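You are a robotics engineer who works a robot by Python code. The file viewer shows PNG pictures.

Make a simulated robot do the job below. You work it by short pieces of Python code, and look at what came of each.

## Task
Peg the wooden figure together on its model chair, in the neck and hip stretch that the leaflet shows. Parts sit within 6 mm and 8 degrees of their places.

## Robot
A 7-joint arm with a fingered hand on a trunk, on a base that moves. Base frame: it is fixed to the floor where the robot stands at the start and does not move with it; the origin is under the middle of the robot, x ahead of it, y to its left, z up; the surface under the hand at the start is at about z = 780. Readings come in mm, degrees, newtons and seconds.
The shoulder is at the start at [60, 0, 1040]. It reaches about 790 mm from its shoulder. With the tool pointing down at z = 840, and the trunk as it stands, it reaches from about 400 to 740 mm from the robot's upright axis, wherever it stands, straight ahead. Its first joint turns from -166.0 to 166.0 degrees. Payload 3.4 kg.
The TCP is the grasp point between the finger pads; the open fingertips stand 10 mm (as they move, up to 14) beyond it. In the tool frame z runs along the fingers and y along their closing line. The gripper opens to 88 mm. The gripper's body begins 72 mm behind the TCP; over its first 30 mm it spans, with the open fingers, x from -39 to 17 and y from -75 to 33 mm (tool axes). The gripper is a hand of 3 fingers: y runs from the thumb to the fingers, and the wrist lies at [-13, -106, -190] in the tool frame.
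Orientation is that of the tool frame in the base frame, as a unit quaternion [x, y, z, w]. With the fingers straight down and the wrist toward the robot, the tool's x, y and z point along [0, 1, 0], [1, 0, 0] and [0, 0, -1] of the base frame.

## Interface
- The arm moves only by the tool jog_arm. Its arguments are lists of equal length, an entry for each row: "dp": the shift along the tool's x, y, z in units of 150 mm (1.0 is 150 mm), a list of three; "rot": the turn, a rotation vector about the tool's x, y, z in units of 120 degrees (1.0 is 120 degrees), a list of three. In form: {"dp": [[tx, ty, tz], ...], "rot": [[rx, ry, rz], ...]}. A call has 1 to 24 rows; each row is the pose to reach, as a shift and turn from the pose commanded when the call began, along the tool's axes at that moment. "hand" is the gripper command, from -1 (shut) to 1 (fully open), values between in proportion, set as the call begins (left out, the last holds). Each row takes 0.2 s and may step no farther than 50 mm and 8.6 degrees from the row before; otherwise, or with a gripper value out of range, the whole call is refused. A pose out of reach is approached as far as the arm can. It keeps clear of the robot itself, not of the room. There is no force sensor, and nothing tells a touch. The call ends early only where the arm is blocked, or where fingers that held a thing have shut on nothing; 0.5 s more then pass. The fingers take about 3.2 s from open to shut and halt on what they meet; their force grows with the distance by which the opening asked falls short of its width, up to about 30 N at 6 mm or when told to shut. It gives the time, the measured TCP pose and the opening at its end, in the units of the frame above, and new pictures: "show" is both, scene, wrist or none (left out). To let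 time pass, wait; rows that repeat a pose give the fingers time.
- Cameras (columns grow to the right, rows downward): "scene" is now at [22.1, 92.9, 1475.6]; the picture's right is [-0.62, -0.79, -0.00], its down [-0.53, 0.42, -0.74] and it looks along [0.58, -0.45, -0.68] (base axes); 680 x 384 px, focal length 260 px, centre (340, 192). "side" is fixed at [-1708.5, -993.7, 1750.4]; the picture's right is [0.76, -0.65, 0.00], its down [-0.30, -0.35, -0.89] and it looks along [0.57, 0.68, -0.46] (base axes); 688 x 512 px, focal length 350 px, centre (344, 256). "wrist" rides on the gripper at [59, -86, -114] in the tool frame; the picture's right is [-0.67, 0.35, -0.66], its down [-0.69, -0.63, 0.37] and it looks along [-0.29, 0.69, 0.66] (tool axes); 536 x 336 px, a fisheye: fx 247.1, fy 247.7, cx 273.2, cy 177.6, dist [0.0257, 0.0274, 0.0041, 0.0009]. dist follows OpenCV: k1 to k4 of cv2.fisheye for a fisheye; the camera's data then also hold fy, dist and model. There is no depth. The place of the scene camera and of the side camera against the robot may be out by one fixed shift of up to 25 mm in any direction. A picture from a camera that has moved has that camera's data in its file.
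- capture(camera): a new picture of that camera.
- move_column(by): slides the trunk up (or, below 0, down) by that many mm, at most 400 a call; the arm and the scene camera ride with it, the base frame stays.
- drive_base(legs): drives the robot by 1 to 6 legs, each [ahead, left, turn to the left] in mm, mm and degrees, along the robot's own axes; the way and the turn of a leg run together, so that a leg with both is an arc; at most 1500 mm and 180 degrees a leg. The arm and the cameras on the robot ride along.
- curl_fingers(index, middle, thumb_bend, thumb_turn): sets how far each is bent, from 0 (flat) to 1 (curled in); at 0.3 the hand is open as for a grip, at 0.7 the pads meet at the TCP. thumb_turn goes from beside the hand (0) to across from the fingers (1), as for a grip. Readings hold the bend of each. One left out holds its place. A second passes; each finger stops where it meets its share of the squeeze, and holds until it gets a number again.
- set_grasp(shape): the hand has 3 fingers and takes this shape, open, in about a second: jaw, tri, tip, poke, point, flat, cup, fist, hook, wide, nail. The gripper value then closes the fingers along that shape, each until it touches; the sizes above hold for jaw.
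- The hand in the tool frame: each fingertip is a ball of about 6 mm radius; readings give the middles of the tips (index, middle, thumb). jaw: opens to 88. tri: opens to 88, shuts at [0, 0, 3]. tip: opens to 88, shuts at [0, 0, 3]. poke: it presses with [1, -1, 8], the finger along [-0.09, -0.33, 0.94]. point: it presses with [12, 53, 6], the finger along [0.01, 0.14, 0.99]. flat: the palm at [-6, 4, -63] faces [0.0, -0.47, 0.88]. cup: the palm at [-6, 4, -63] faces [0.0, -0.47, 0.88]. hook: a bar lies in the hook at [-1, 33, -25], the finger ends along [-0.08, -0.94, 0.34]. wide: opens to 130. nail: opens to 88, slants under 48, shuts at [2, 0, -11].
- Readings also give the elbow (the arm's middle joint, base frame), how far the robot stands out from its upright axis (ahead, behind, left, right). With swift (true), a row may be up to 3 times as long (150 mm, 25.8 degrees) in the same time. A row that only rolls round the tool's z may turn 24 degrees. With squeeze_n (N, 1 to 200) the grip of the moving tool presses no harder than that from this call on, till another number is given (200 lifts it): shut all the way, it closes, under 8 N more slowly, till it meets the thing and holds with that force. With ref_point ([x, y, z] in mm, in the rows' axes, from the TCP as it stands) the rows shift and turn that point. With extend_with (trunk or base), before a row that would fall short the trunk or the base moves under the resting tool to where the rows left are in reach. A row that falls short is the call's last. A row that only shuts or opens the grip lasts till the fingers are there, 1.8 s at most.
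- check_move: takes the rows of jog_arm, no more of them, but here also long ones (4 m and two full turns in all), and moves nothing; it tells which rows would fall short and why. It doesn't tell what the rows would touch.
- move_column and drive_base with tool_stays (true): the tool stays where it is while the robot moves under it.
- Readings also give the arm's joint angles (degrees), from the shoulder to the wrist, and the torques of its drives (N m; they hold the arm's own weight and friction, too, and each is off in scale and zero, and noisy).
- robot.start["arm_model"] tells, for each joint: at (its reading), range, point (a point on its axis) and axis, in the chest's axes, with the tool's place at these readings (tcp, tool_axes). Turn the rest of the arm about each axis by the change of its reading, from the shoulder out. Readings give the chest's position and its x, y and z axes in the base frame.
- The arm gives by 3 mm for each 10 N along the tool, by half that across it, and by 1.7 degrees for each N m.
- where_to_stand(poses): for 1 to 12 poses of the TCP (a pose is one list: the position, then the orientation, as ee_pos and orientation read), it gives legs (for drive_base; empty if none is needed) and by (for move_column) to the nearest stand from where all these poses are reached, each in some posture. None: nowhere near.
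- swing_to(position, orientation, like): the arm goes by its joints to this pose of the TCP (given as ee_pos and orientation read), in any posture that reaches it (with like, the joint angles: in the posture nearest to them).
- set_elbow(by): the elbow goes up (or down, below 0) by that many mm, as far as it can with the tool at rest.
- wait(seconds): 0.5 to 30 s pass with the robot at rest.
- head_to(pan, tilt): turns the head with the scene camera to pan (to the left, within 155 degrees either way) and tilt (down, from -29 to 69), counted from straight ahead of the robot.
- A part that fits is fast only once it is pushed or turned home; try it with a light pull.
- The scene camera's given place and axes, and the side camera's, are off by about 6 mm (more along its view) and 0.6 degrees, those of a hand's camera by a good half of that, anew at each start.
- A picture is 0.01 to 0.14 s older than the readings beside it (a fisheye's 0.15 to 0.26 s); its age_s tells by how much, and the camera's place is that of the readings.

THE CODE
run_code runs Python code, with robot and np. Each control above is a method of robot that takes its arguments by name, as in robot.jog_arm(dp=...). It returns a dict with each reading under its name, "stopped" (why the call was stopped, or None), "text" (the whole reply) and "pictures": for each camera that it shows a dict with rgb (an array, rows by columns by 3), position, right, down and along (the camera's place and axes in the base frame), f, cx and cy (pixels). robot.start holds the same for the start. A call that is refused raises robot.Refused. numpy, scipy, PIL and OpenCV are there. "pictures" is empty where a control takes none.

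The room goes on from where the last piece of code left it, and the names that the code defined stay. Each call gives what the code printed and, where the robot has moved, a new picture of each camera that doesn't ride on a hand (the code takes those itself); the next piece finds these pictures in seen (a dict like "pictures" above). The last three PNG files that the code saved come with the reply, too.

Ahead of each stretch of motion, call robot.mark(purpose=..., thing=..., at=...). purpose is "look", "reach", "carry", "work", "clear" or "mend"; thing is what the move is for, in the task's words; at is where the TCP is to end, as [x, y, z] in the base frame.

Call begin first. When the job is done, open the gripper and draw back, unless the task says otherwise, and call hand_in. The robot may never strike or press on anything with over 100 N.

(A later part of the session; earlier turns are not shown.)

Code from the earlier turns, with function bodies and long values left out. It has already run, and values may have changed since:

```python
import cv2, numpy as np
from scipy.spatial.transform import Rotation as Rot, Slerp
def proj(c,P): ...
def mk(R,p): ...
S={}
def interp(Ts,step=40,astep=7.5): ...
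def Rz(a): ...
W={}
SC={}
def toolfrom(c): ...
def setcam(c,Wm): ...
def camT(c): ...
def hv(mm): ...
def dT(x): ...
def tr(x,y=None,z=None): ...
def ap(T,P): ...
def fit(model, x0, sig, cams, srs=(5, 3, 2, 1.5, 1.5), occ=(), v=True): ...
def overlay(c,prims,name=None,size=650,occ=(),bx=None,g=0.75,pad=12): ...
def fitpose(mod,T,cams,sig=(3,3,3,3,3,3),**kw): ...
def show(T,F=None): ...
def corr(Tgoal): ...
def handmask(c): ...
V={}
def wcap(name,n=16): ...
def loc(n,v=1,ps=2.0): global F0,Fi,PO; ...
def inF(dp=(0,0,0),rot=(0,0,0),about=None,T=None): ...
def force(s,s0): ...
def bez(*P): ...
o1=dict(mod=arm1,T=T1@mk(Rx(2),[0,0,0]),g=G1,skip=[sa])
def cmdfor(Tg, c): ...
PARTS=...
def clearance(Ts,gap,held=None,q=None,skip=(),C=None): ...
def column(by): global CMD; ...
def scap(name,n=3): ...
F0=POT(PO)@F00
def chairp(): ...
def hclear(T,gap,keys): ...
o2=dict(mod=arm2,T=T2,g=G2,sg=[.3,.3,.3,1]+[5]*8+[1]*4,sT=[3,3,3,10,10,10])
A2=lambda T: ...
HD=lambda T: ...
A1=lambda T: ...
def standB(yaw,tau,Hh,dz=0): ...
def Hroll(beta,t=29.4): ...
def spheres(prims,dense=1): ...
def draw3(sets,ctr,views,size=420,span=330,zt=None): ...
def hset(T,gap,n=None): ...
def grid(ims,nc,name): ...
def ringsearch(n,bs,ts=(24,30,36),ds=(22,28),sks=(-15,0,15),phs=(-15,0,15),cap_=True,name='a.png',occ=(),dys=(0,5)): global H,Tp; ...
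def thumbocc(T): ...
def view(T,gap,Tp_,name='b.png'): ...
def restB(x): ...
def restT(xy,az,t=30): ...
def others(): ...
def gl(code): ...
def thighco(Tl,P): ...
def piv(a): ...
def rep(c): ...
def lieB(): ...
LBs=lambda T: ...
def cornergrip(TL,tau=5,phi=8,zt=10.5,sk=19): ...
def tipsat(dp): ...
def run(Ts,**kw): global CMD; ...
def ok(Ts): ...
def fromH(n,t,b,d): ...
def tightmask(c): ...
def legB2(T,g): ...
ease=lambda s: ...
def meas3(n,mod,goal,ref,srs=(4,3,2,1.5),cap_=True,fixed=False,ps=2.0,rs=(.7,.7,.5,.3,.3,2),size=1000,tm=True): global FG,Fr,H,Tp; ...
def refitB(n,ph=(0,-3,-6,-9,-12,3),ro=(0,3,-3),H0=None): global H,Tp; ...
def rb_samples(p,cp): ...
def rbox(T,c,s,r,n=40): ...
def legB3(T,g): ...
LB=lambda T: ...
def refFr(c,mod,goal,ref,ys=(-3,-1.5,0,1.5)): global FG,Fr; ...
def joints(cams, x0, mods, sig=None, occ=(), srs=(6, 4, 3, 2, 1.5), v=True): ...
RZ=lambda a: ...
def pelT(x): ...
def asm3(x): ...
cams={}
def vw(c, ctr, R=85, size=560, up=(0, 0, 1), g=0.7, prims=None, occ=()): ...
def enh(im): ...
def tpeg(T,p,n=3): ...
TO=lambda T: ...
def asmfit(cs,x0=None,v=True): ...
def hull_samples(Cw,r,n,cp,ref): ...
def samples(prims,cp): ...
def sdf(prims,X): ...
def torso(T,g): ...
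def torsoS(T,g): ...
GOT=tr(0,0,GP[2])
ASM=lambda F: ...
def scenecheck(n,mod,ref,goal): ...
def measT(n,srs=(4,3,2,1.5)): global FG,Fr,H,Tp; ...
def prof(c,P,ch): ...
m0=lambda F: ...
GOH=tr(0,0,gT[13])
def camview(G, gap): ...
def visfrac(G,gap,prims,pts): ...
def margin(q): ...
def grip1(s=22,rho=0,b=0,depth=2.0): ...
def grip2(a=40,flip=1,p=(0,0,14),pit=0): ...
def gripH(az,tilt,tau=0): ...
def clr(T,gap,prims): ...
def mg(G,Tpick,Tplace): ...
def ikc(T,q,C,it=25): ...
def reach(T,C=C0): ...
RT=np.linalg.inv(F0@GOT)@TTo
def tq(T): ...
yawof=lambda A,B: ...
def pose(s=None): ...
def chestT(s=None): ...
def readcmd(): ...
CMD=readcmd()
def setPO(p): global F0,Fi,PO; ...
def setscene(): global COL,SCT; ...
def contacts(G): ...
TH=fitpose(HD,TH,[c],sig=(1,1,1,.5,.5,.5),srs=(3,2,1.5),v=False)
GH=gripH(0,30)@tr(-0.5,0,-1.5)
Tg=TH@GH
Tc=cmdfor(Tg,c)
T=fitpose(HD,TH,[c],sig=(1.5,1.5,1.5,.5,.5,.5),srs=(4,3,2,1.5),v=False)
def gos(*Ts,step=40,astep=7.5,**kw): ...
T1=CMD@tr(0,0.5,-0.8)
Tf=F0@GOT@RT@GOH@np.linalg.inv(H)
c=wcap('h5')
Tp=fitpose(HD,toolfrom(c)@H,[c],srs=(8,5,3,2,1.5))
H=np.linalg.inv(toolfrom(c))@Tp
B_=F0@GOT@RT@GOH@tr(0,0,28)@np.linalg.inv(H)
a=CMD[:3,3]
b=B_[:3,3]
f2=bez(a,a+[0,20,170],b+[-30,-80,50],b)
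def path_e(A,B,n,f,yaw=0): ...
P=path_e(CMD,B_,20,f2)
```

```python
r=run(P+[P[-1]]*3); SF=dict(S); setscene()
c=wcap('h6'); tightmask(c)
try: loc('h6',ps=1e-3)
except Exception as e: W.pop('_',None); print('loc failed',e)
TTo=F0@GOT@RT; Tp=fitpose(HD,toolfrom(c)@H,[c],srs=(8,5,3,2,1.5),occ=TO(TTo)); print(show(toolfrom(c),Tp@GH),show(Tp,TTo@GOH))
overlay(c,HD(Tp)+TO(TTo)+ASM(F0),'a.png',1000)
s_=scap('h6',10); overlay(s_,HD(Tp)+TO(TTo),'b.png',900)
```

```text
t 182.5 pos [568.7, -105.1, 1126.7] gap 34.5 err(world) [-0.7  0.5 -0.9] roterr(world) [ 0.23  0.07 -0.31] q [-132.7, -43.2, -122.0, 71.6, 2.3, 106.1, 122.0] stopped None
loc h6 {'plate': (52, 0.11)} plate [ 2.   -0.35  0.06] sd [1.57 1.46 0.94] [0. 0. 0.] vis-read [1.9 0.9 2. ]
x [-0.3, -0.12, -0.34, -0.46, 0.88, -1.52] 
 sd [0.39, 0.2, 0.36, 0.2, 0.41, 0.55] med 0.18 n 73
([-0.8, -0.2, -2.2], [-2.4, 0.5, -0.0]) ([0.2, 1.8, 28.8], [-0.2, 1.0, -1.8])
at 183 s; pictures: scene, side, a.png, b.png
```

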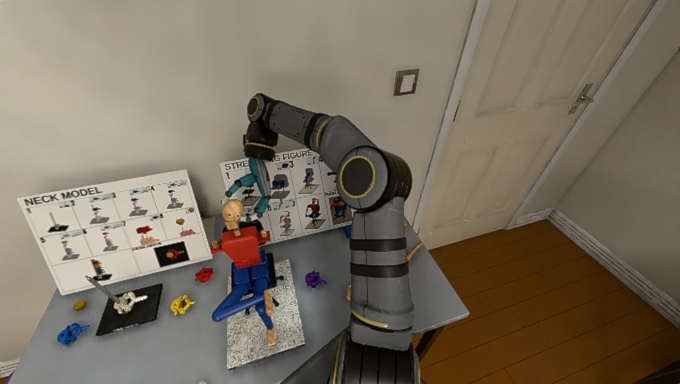

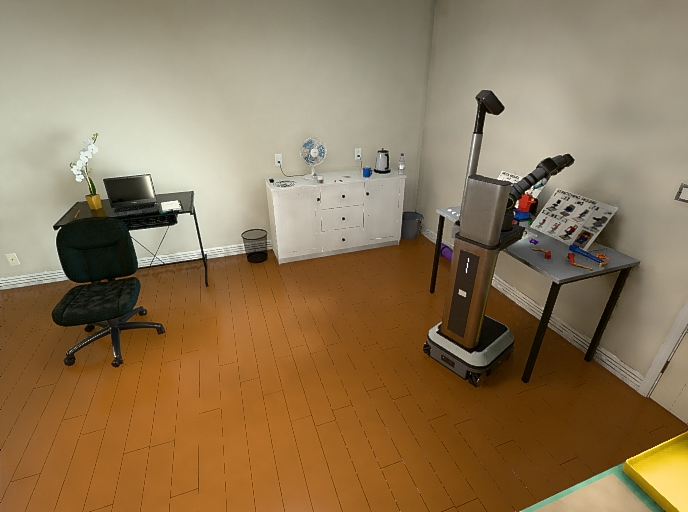

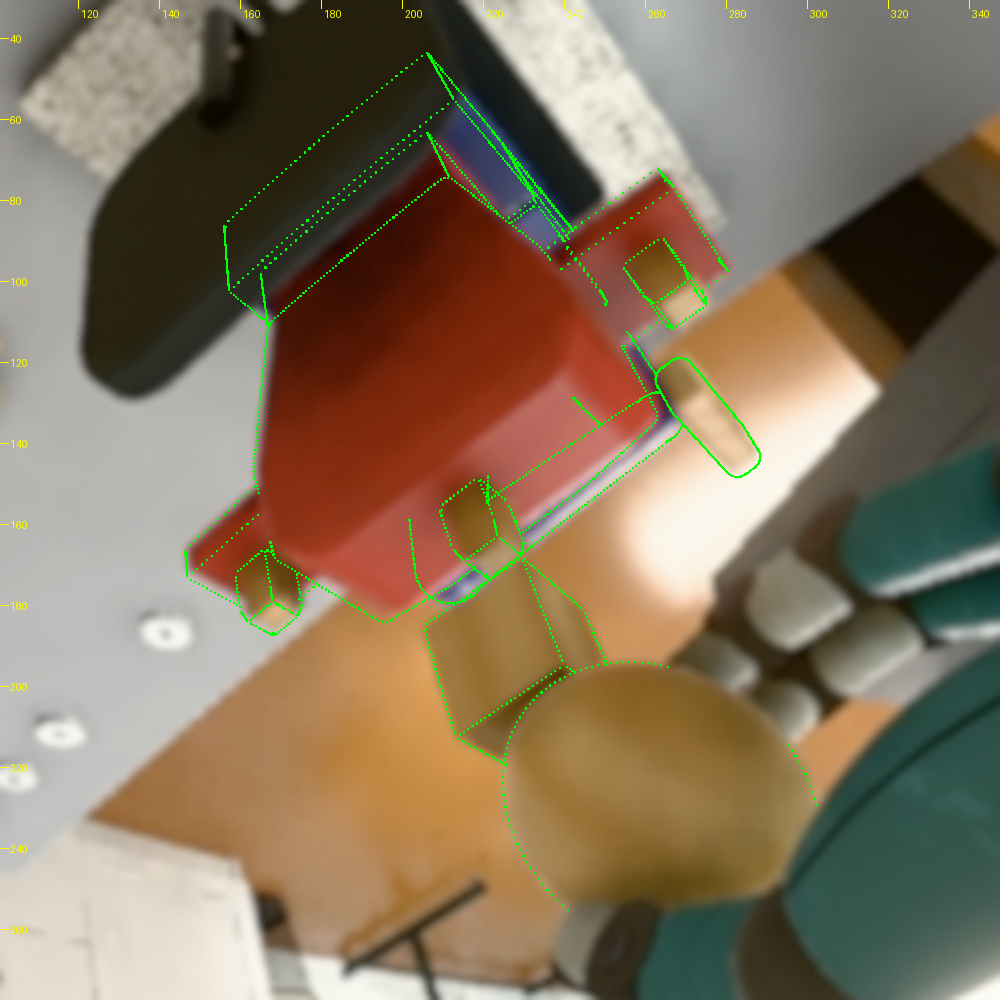

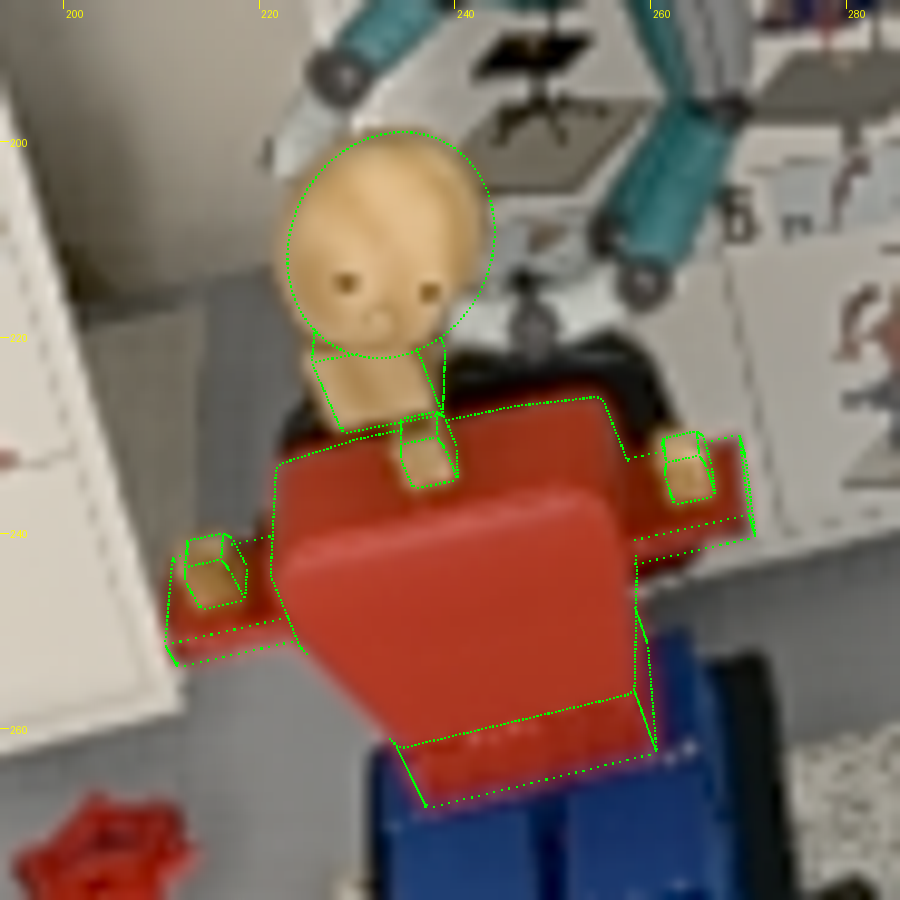

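```python
def stereo(cs,mod,Tq,ref,goal,occ=(),srs=(3,2,1.5,1,1),ps=(3,3,3,1.5,1.5,1.5),rep_=(1,2),name='a.png',zoom=None):
    # ref prims stay fixed; cameras and part are free
    allc=[c for c,k in zip(cs,rep_) for i in range(k)]; idx={id(c):i for i,c in enumerate(cs)}; ctr=tr(goal[:3,3]); ci=np.linalg.inv(ctr)
    def M(x,i): return ctr@dT(x[6+6*i:12+6*i])@ci
    def md_(x,c): m=M(x,idx[id(c)]); return mod(m@Tq@dT(x[:6]))+ref(m)
    x=fit(md_,np.zeros(6+6*len(cs)),list(ps)+[2,2,2,.3,.3,.3]*len(cs),allc,srs=srs,occ=occ,v=False); T=Tq@dT(x[:6])
    print('PART in goal',show(T,goal),'cam shifts',np.round(x[6:],1).tolist())
    if name: grid([overlay(c,md_(x,c),size=750,occ=occ,bx=None if zoom is None else tuple(int(k) for k in np.r_[proj(c,goal[:3,3]+[0,0,20])-z,proj(c,goal[:3,3]+[0,0,20])+z])) for c,z in zip(cs,zoom or [0]*9)],2,name)
    return T,[M(x,i) for i in range(len(cs))]
def denser(pr,k): return [p[:-1]+(int(p[-1]*k),) for p in pr]
def TOref(m): p=TO(m@TTo); return [p[0][:-1]+(0,)]+p[1:4]+denser(p[4:],2)
HDd=lambda T:denser(HD(T)[:1],1.5)+HD(T)[2:]
T,Ms=stereo([c,s_],HDd,Tp,TOref,TTo@GOH,occ=chairp()[:2],zoom=(80,32))
T_,_=stereo([c],HDd,Tp,TOref,TTo@GOH,occ=chairp()[:2],name=None)
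T_,_=stereo([s_],HDd,Tp,TOref,TTo@GOH,occ=chairp()[:2],name=None,ps=(3,3,.3,.3,.3,.3))
print(show(toolfrom(c),Ms[0]@T@GH))
```

```text
PART in goal ([0.6, 2.1, 29.2], [-0.1, 0.6, -0.6]) cam shifts [-1.2, 0.3, -1.2, -0.5, 0.2, -0.4, -1.0, 1.2, 2.5, -0.4, 0.4, 0.2]
PART in goal ([1.1, 1.9, 29.8], [0.4, 0.9, -1.0]) cam shifts [-1.2, 0.3, -1.2, -0.4, 0.2, -0.4]
PART in goal ([0.9, 2.0, 28.8], [-0.3, 1.1, -1.7]) cam shifts [-0.9, 1.2, 2.3, -0.4, 0.3, 0.2]
([-0.5, -0.8, -3.3], [-1.5, 0.6, 0.5])
at 183 s; pictures: a.png
```

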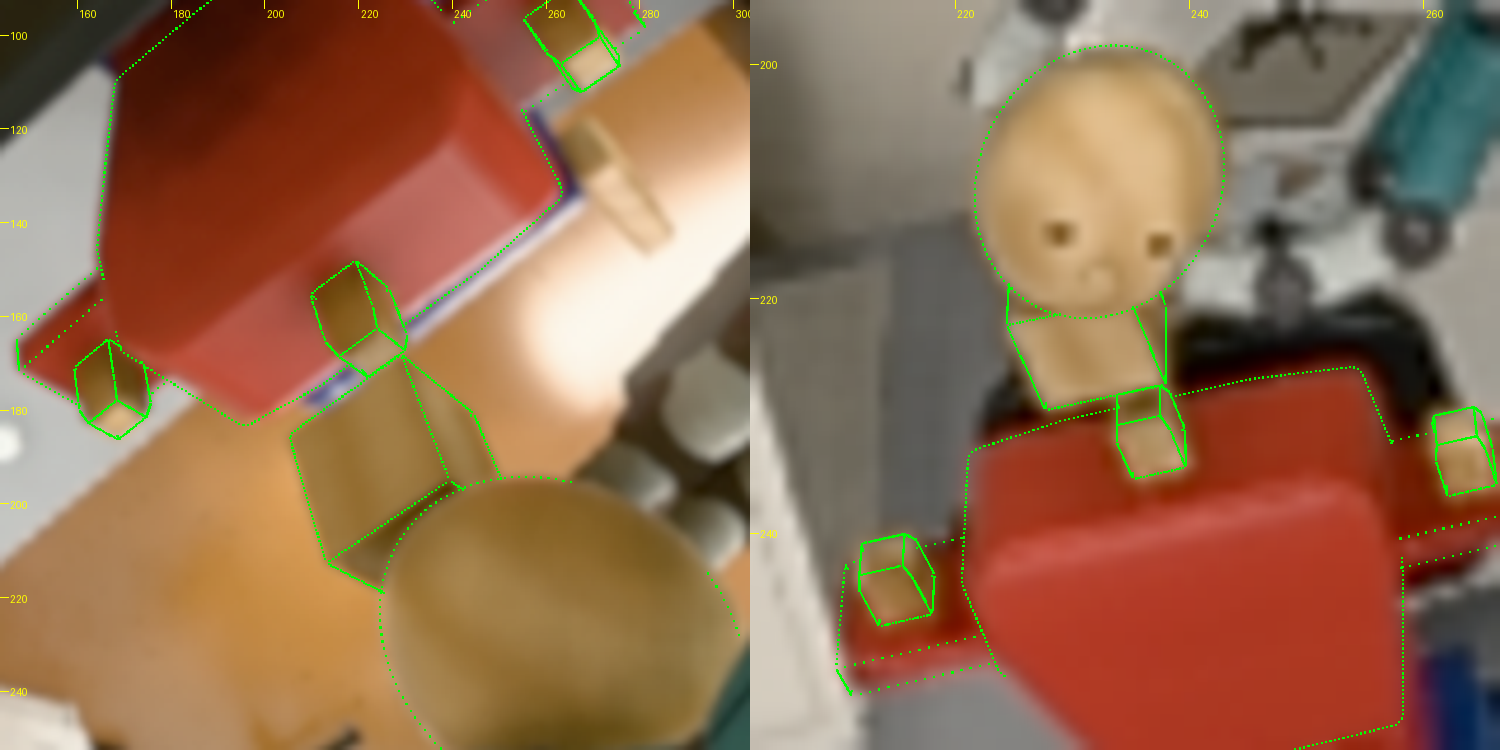

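```python
FG=TTo@GOH; H=np.linalg.inv(toolfrom(c))@Ms[0]@T; Tp=T; MS=Ms[1]
r=gos(corr(FG@tr(0,0,18.5)),step=6); SF=dict(S)
def measS(n,mod,ref,zoom=(80,32),occ=None,srs=(4,3,2,1.5,1,1),scene=True,ps=(2,2,2,1.5,1.5,1.5)):
    global Tp,H,MS
    c=wcap(n); tightmask(c)
    try: loc(n,ps=1e-3)
    except Exception as e: W.pop('_',None); print('loc failed',e)
    occ=chairp()[:2] if occ is None else occ
    x=fit(lambda x,c:ref(tr(FG[:3,3])@dT(x)@tr(-FG[:3,3])),np.zeros(6),[2,2,2,.3,.3,.3],[c],srs=(5,4,3,2),occ=list(occ)+mod(toolfrom(c)@H),v=False); setcam(c,np.linalg.inv(tr(FG[:3,3])@dT(x)@tr(-FG[:3,3]))@camT(c))
    cs=[c]
    if scene: s=scap(n,10); setcam(s,np.linalg.inv(MS)@camT(s)); cs.append(s)
    Tp,Ms=stereo(cs,mod,toolfrom(c)@H,ref,FG,occ=occ,zoom=zoom,srs=srs,ps=ps); H=np.linalg.inv(toolfrom(c))@Ms[0]@Tp; c['Tp']=Tp
    print('tool in part',show(np.linalg.inv(H)),'F',force(S,SF),S['fingertips']); return c
c=measS('h7',HDd,TOref,srs=(3,2,1.5,1,1))
```

```text
t 183.6 pos [567.8, -107.4, 1117.4] gap 34.5 err(world) [ 0.1 -0.2  0.6] roterr(world) [ 0.09  0.17 -0.07] q [-131.9, -43.2, -122.0, 73.5, 1.4, 104.6, 120.7] stopped None
loc h7 {'plate': (58, 0.12)} plate [ 2.   -0.35  0.06] sd [1.49 1.43 0.84] [0. 0. 0.] vis-read [1.1 1.1 1.7]
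PART in goal ([0.3, -0.1, 18.5], [-0.4, -0.8, 0.2]) cam shifts [-0.1, 0.2, 0.1, -0.1, -0.1, -0.0, 0.6, -0.3, -1.0, -0.1, 0.2, -0.1]
tool in part ([0.5, -14.5, 48.8], [-116.6, 37.3, 9.3]) F [0. 0. 0.] [[4.7, 21.5, 2.7], [-7.7, 22.2, 2.2], [-0.1, -26.1, 2.2]]
at 184 s; pictures: scene, side, a.png
```

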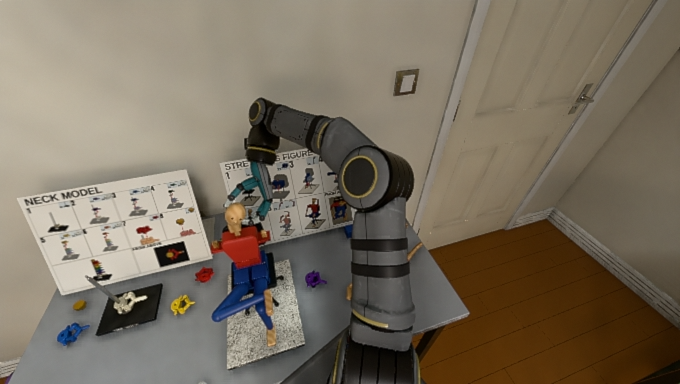

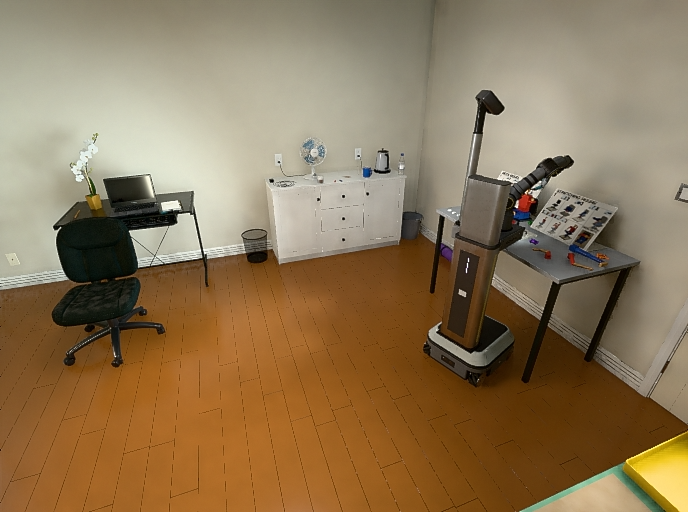

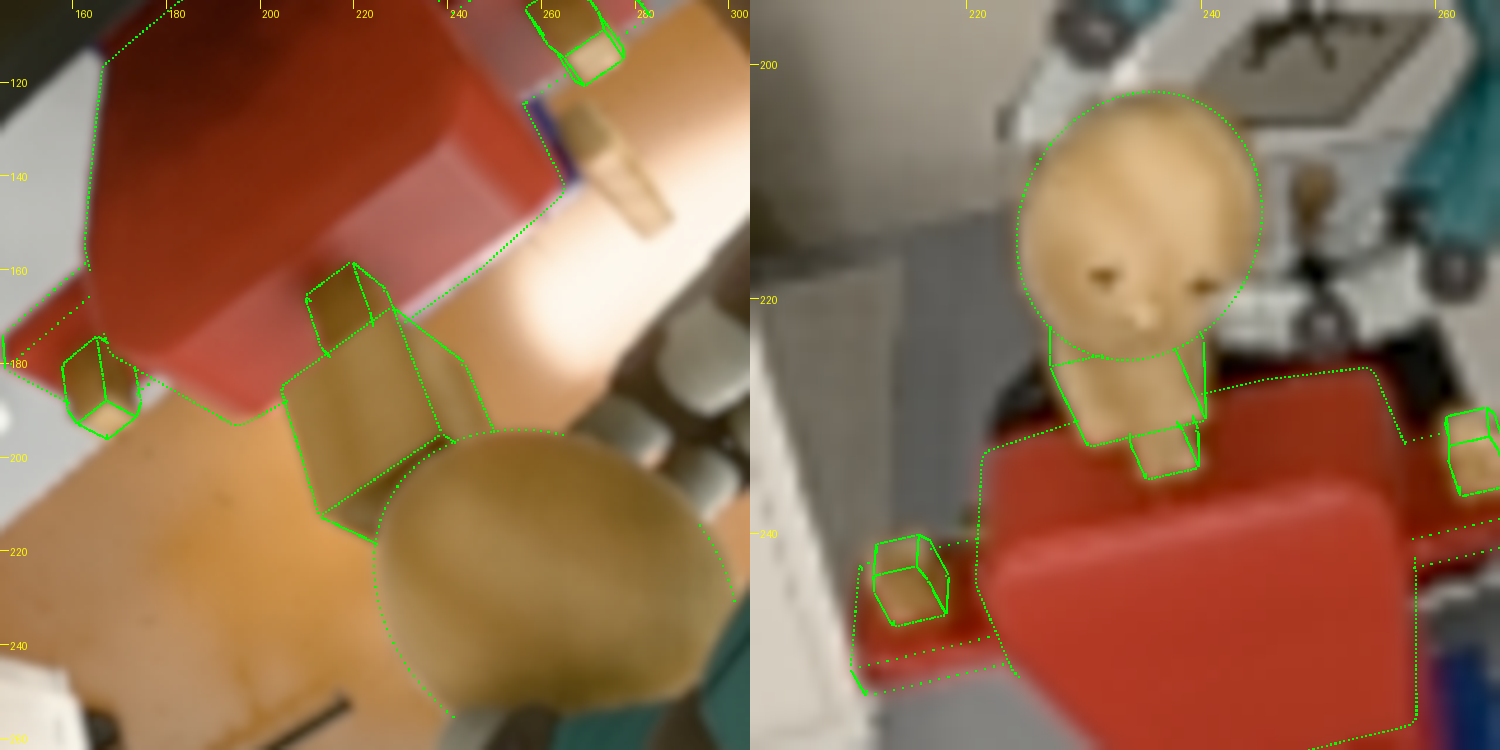

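```python
r=gos(inF((-0.3,0.1,-8.5)),step=3)
c=measS('h8',HDd,TOref,srs=(4,3,2,1.5,1,1))
```

```text
t 185.1 pos [567.2, -107.0, 1107.6] gap 34.5 err(world) [-0.3 -0.  -0.7] roterr(world) [ 0.09  0.17 -0.07] q [-131.7, -43.7, -122.1, 74.7, 1.0, 103.3, 120.3] stopped None
loc h8 {'plate': (55, 0.11)} plate [ 2.   -0.35  0.06] sd [1.49 1.42 0.84] [0. 0. 0.] vis-read [1.3 1.5 2.3]
PART in goal ([0.0, 0.4, 9.6], [0.0, -1.4, 0.9]) cam shifts [-0.1, 0.1, -0.0, 0.0, -0.1, -0.1, -0.2, 0.1, 0.3, 0.1, 0.2, -0.0]
tool in part ([-0.0, -13.9, 48.6], [-117.2, 37.7, 8.2]) F [-0.4  0.  -0.3] [[4.7, 21.5, 2.7], [-7.7, 22.2, 2.2], [-0.1, -26.1, 2.2]]
at 185 s; pictures: scene, side, a.png
```

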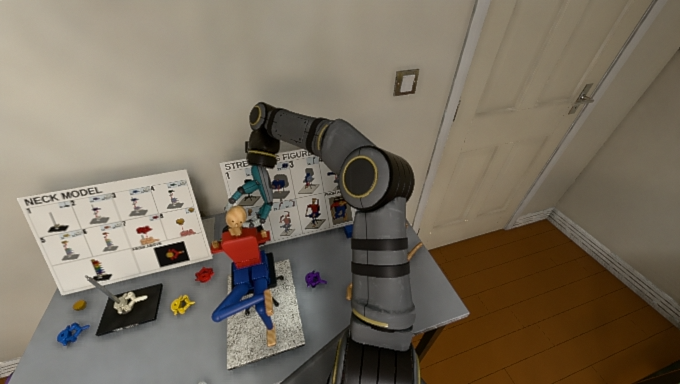

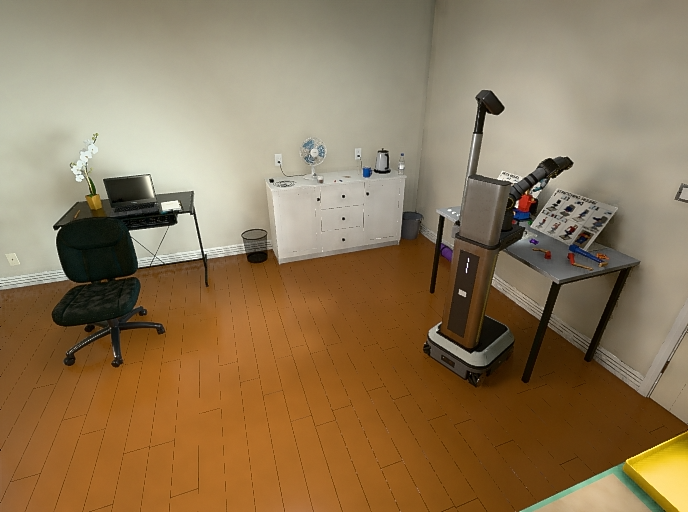

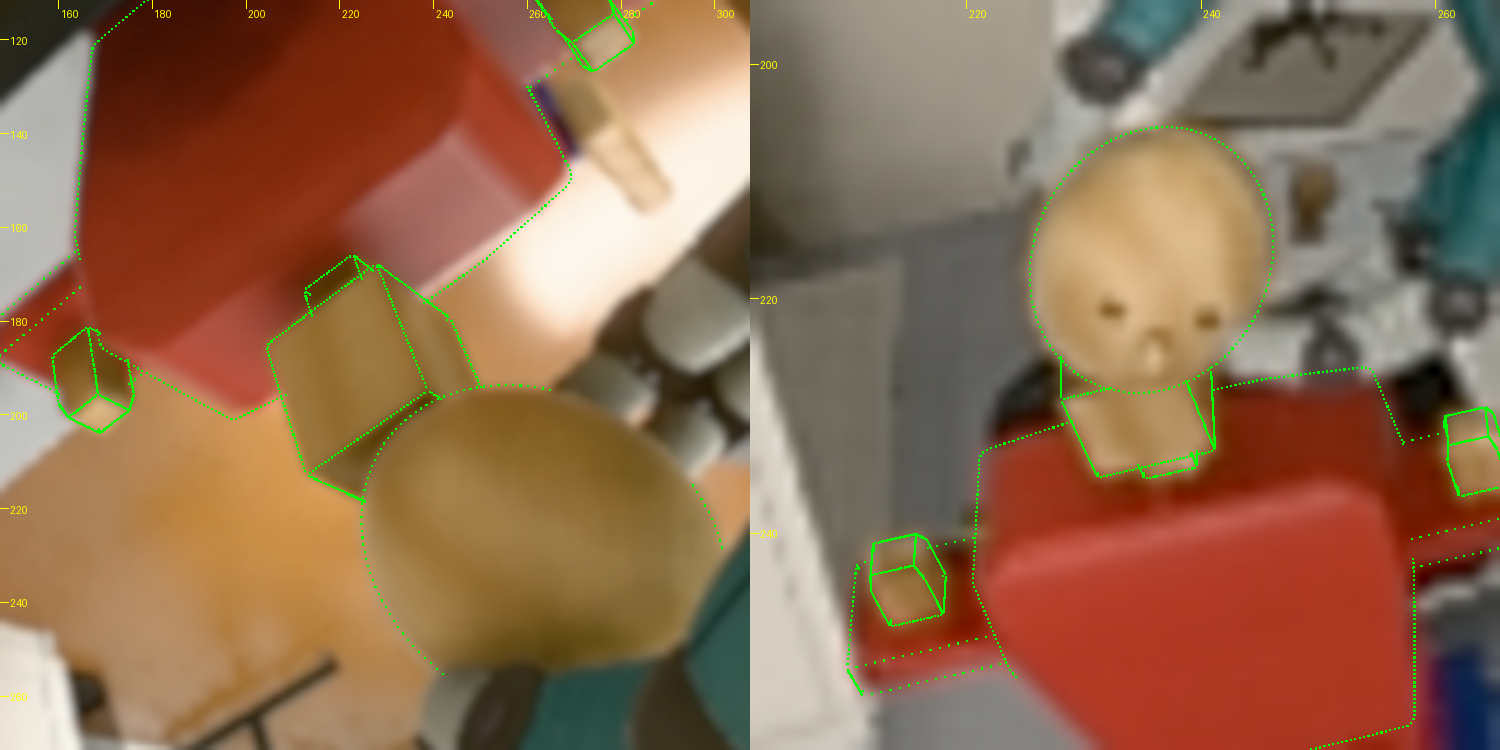

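```python
robot.mark(purpose='work',thing='head',at=(CMD[:3,3]-[0,0,10]).round().tolist())
r=gos(inF((0,0,-12.5),(0,0.6,-0.5),about=Tp[:3,3]),step=3.2)
c=measS('h9',HDd,TOref,srs=(4,3,2,1.5,1,1))
```

```text
t 186.6 pos [567.1, -106.5, 1098.3] gap 34.2 err(world) [-0.7  0.6  2.5] roterr(world) [ 0.11 -0.07 -0.16] q [-131.6, -44.7, -122.5, 75.7, 0.5, 101.8, 119.9] stopped None
loc h9 {'plate': (66, 0.13)} plate [ 2.   -0.35  0.06] sd [1.39 1.37 0.73] [0. 0. 0.] vis-read [2.5 1.2 0.8]
PART in goal ([0.2, 0.5, -0.5], [0.1, -0.6, 0.2]) cam shifts [0.0, 0.0, 0.0, 0.0, -0.0, 0.1, 0.8, 0.4, -0.4, 0.2, 0.1, 0.0]
tool in part ([-0.6, -13.6, 48.0], [-117.6, 37.0, 7.8]) F [ 0.2 -1.2  3.5] [[4.7, 21.5, 2.7], [-9.0, 21.9, 2.3], [-0.1, -26.1, 2.2]]
at 187 s; pictures: scene, side, a.png
```

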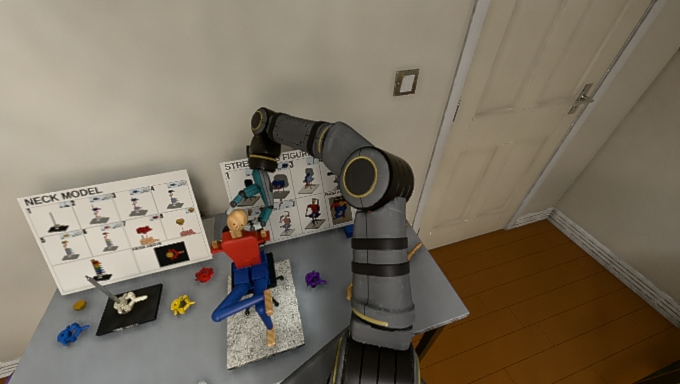

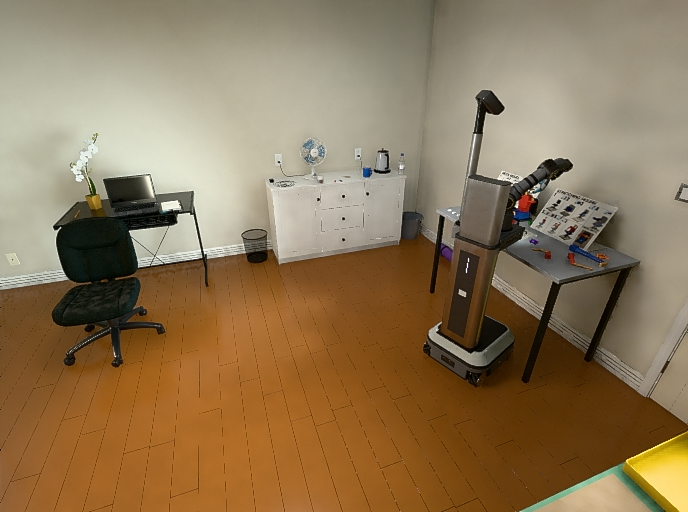

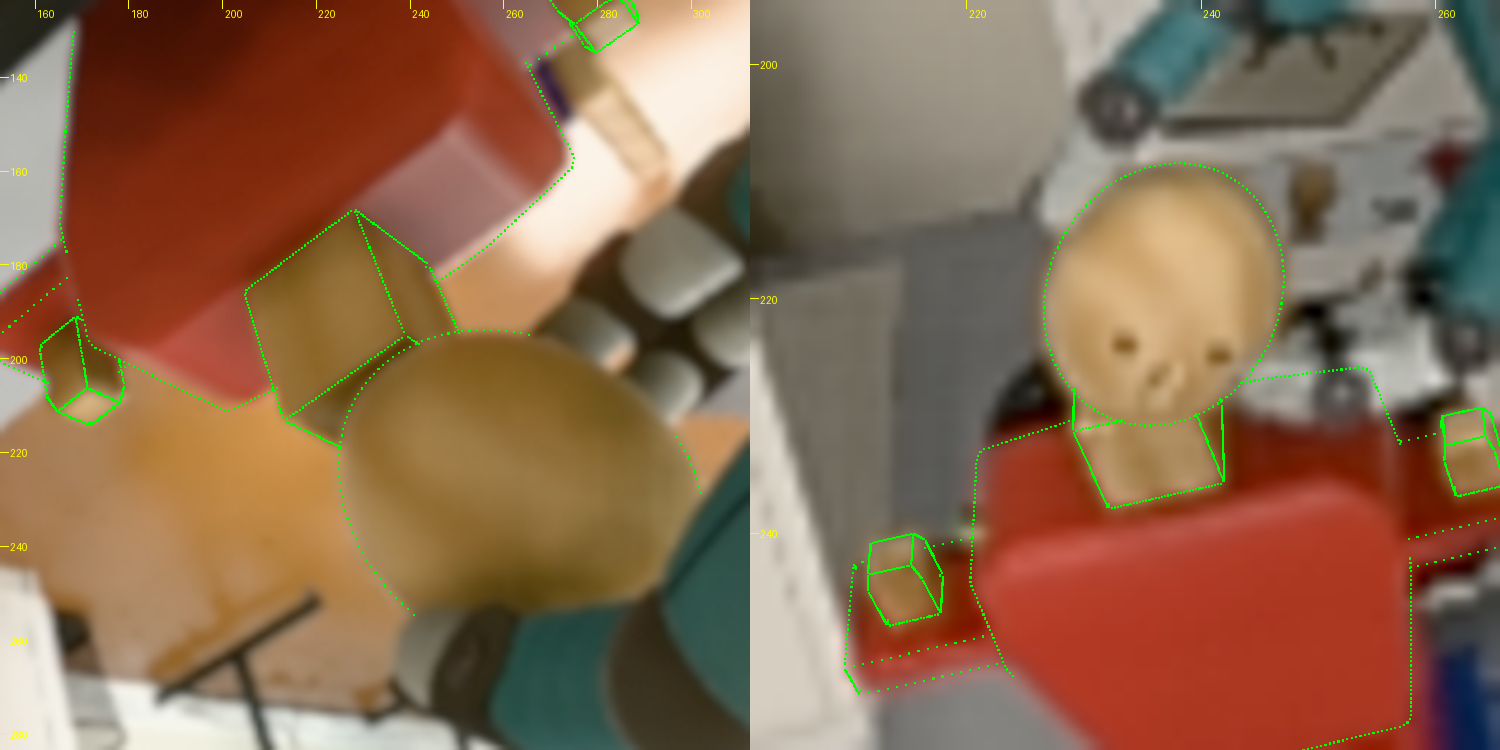

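```python
S9=dict(S); T0_=CMD.copy()
r=run([tr(0,0,-2)@T0_]*2); print(force(S,SF))
T1=tr(-0.3,0.4,2.4)@T0_; r=run([T1,T1]); print(force(S,SF))
RH=np.eye(4); PARTS['head']=lambda:HD(F0@GOT@RT@GOH@RH)
Ts=[T1]*4+[T1@tr(0,0,-z) for z in(8,24,42,54,58,58,58)]
vis=toolfrom(V['h9'])@np.linalg.inv(T1)
for T in Ts[3:8]: print(hclear(vis@T,56,['head','torso','chair']))
ok(Ts); robot.mark(purpose='clear',thing='head',at=Ts[-1][:3,3].round().tolist()); r=run(Ts,hand=hv(57))
H=np.linalg.inv(vis@CMD)@Tp; c=measS('h10',HDd,TOref,srs=(4,3,2,1.5,1,1))
```

```text
t 187.3 pos [567.1, -107.4, 1095.7] gap 34.7 err(world) [-0.7 -0.3  1.9] roterr(world) [ 0.11 -0.07 -0.16] q [-131.6, -44.9, -122.5, 75.7, 0.4, 101.7, 119.7] stopped None
[0.4 0.  7.7]
t 188.0 pos [567.3, -106.6, 1098.2] gap 34.3 err(world) [-0.2  0.1 -0. ] roterr(world) [ 0.11 -0.07 -0.16] q [-131.5, -44.6, -122.3, 75.7, 0.6, 102.0, 120.0] stopped None
[-0.2  0.1 -0.8]
head:4(2) torso:14(0) chair:59(5)
head:3(2) torso:19(0) chair:59(5)
head:7(2) torso:28(0) chair:63(5)
head:17(2) torso:36(3) chair:68(0)
head:25(2) torso:41(3) chair:72(0)
every row is in reach
t 191.2 pos [572.6, -161.3, 1120.2] gap 58.0 err(world) [ 1.2 -0.8  0.6] roterr(world) [ 0.05 -0.1  -0.04] q [-130.5, -47.6, -123.4, 65.0, -2.5, 111.6, 117.0] stopped None
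loc h10 {'plate': (121, 0.11)} plate [ 2.   -0.35  0.06] sd [1.05 1.39 0.51] [0. 0. 0.] vis-read [2.3 1.  0.3]
PART in goal ([-0.2, 0.2, -1.0], [0.2, -0.1, -0.6]) cam shifts [0.3, -0.3, 0.4, -0.2, 0.2, 0.1, -1.1, 0.1, 1.4, 0.2, 0.1, 0.1]
tool in part ([24.4, -63.0, 68.7], [-116.9, 36.5, 9.1]) F [-0.2  0.5 -0.9] [[5.1, 33.5, 4.0], [-9.5, 33.6, 2.9], [0.4, -36.8, 3.1]]
at 191 s; pictures: scene, side, a.png
```

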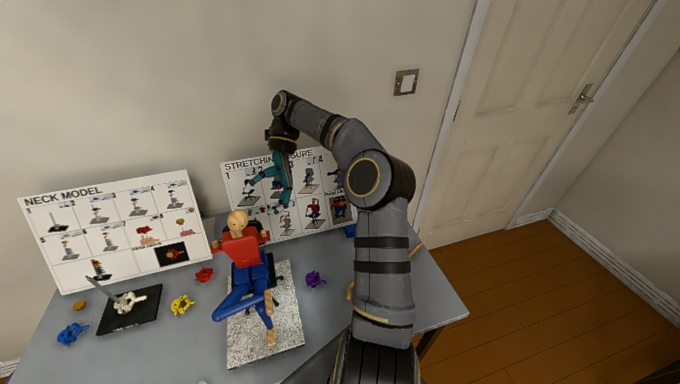

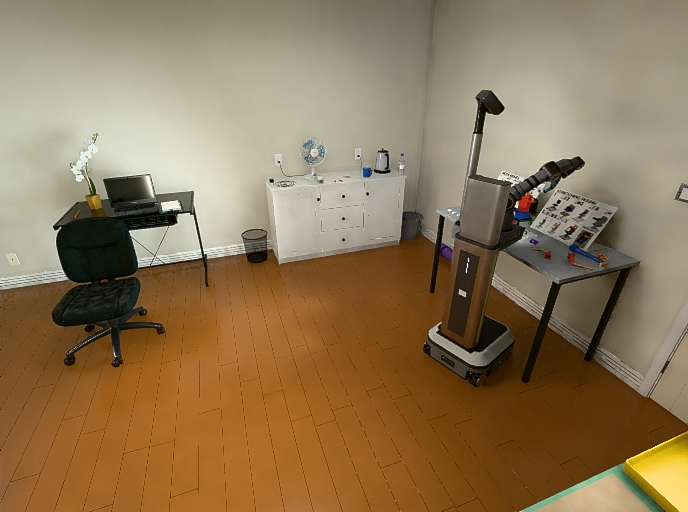

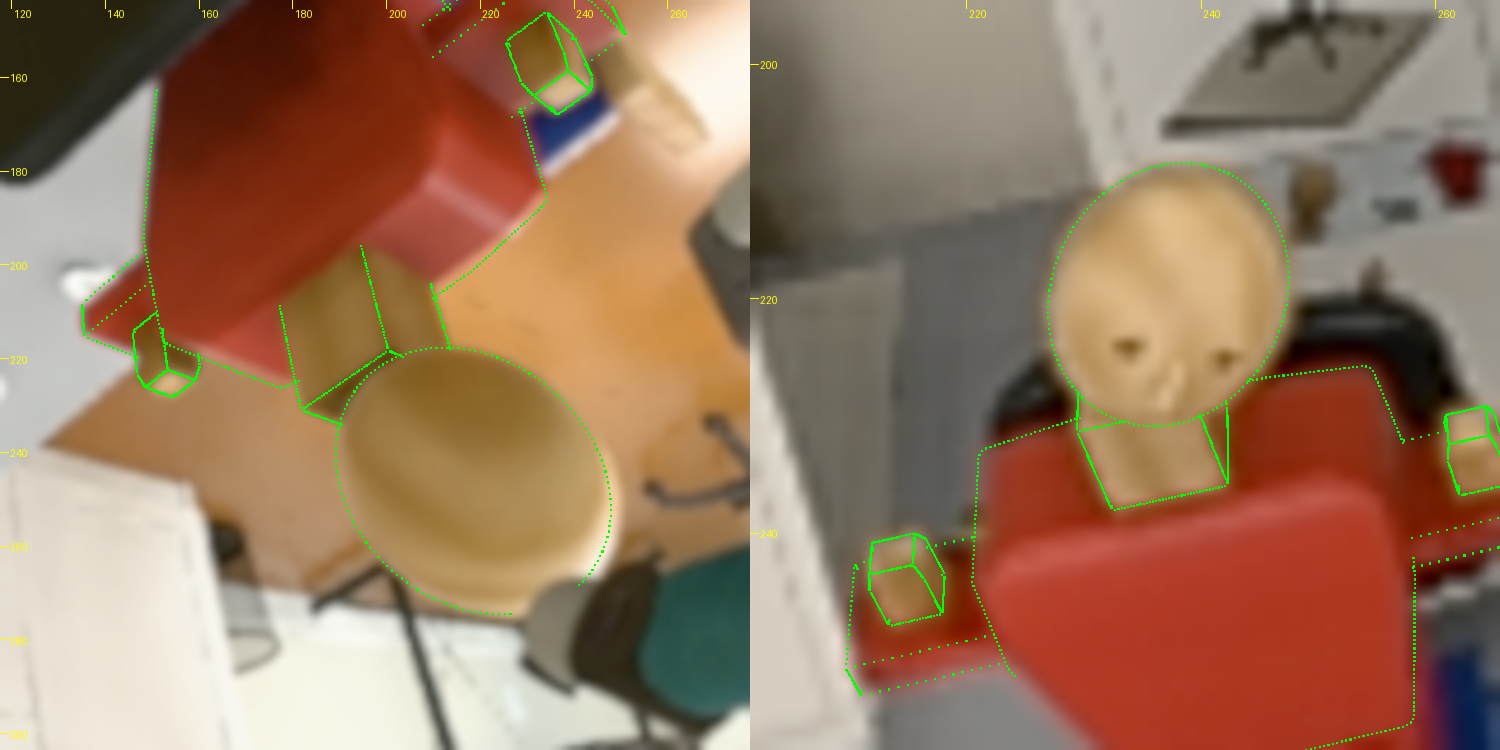

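```python
cams.update(V)
def views(pt,dmax=480):
    L=[]
    for n,c in cams.items():
        if not c.get('model') or (n[0]=='w' and 'W'+n in cams): continue
        u=proj(c,pt); d=np.linalg.norm(pt-c['position']); hh,ww=c['rgb'].shape[:2]
        if 8<u[0]<ww-8 and 8<u[1]<hh-8 and d<dmax:
            try: m=handmask(c)[int(u[1]),int(u[0])]
            except Exception: m=0
            if not m: L.append((round(d),n))
    L.sort(); print(L); return [n for d,n in L]
p2=ap(o2['T'],[0,0,12]); ns=views(p2,560)
grid([vw(cams[n],ap(o2['T'],[-25,15,-10]),R=85,size=400,prims=A2(o2['T'])) for n in ns[:11]]+[vw(SC['h10'],ap(o2['T'],[-25,15,-10]),R=85,size=400,prims=A2(o2['T']))],4,'a.png')
p1=ap(o1['T'],[0,0,50]); ns1=views(p1)
grid([vw(cams[n],ap(o1['T'],[0,10,60]),R=85,size=400,prims=A1(o1['T'])) for n in ns1[:12]],4,'b.png')
```

```text
[(145, 'h4'), (147, 'h3'), (165, 'h2'), (204, 'h1'), (259, 'rb3'), (296, 'b3'), (299, 'b4'), (299, 'b5'), (299, 'z1'), (309, 'b2'), (342, 'b1'), (428, 'a1'), (428, 'wa'), (485, 'g7'), (492, 'g6'), (503, 'a6'), (506, 'a7')]
[(153, 'h4'), (154, 'h3'), (178, 'h2'), (179, 'a3'), (179, 'a4'), (195, 'rb2'), (206, 'rb1'), (207, 'rb6'), (215, 'a2'), (217, 'b2'), (219, 'b3'), (220, 'rb7'), (220, 'rb8'), (221, 'h1'), (221, 'rb5'), (225, 'b4'), (225, 'b5'), (225, 'z1'), (232, 'rb4'), (232, 'rb9'), (234, 'rb9b'), (255, 'b1'), (258, 'a5'), (365, 'a1'), (365, 'wa'), (440, 'g7'), (449, 'g6'), (475, 'Ww0')]
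at 191 s; pictures: a.png, b.png
```

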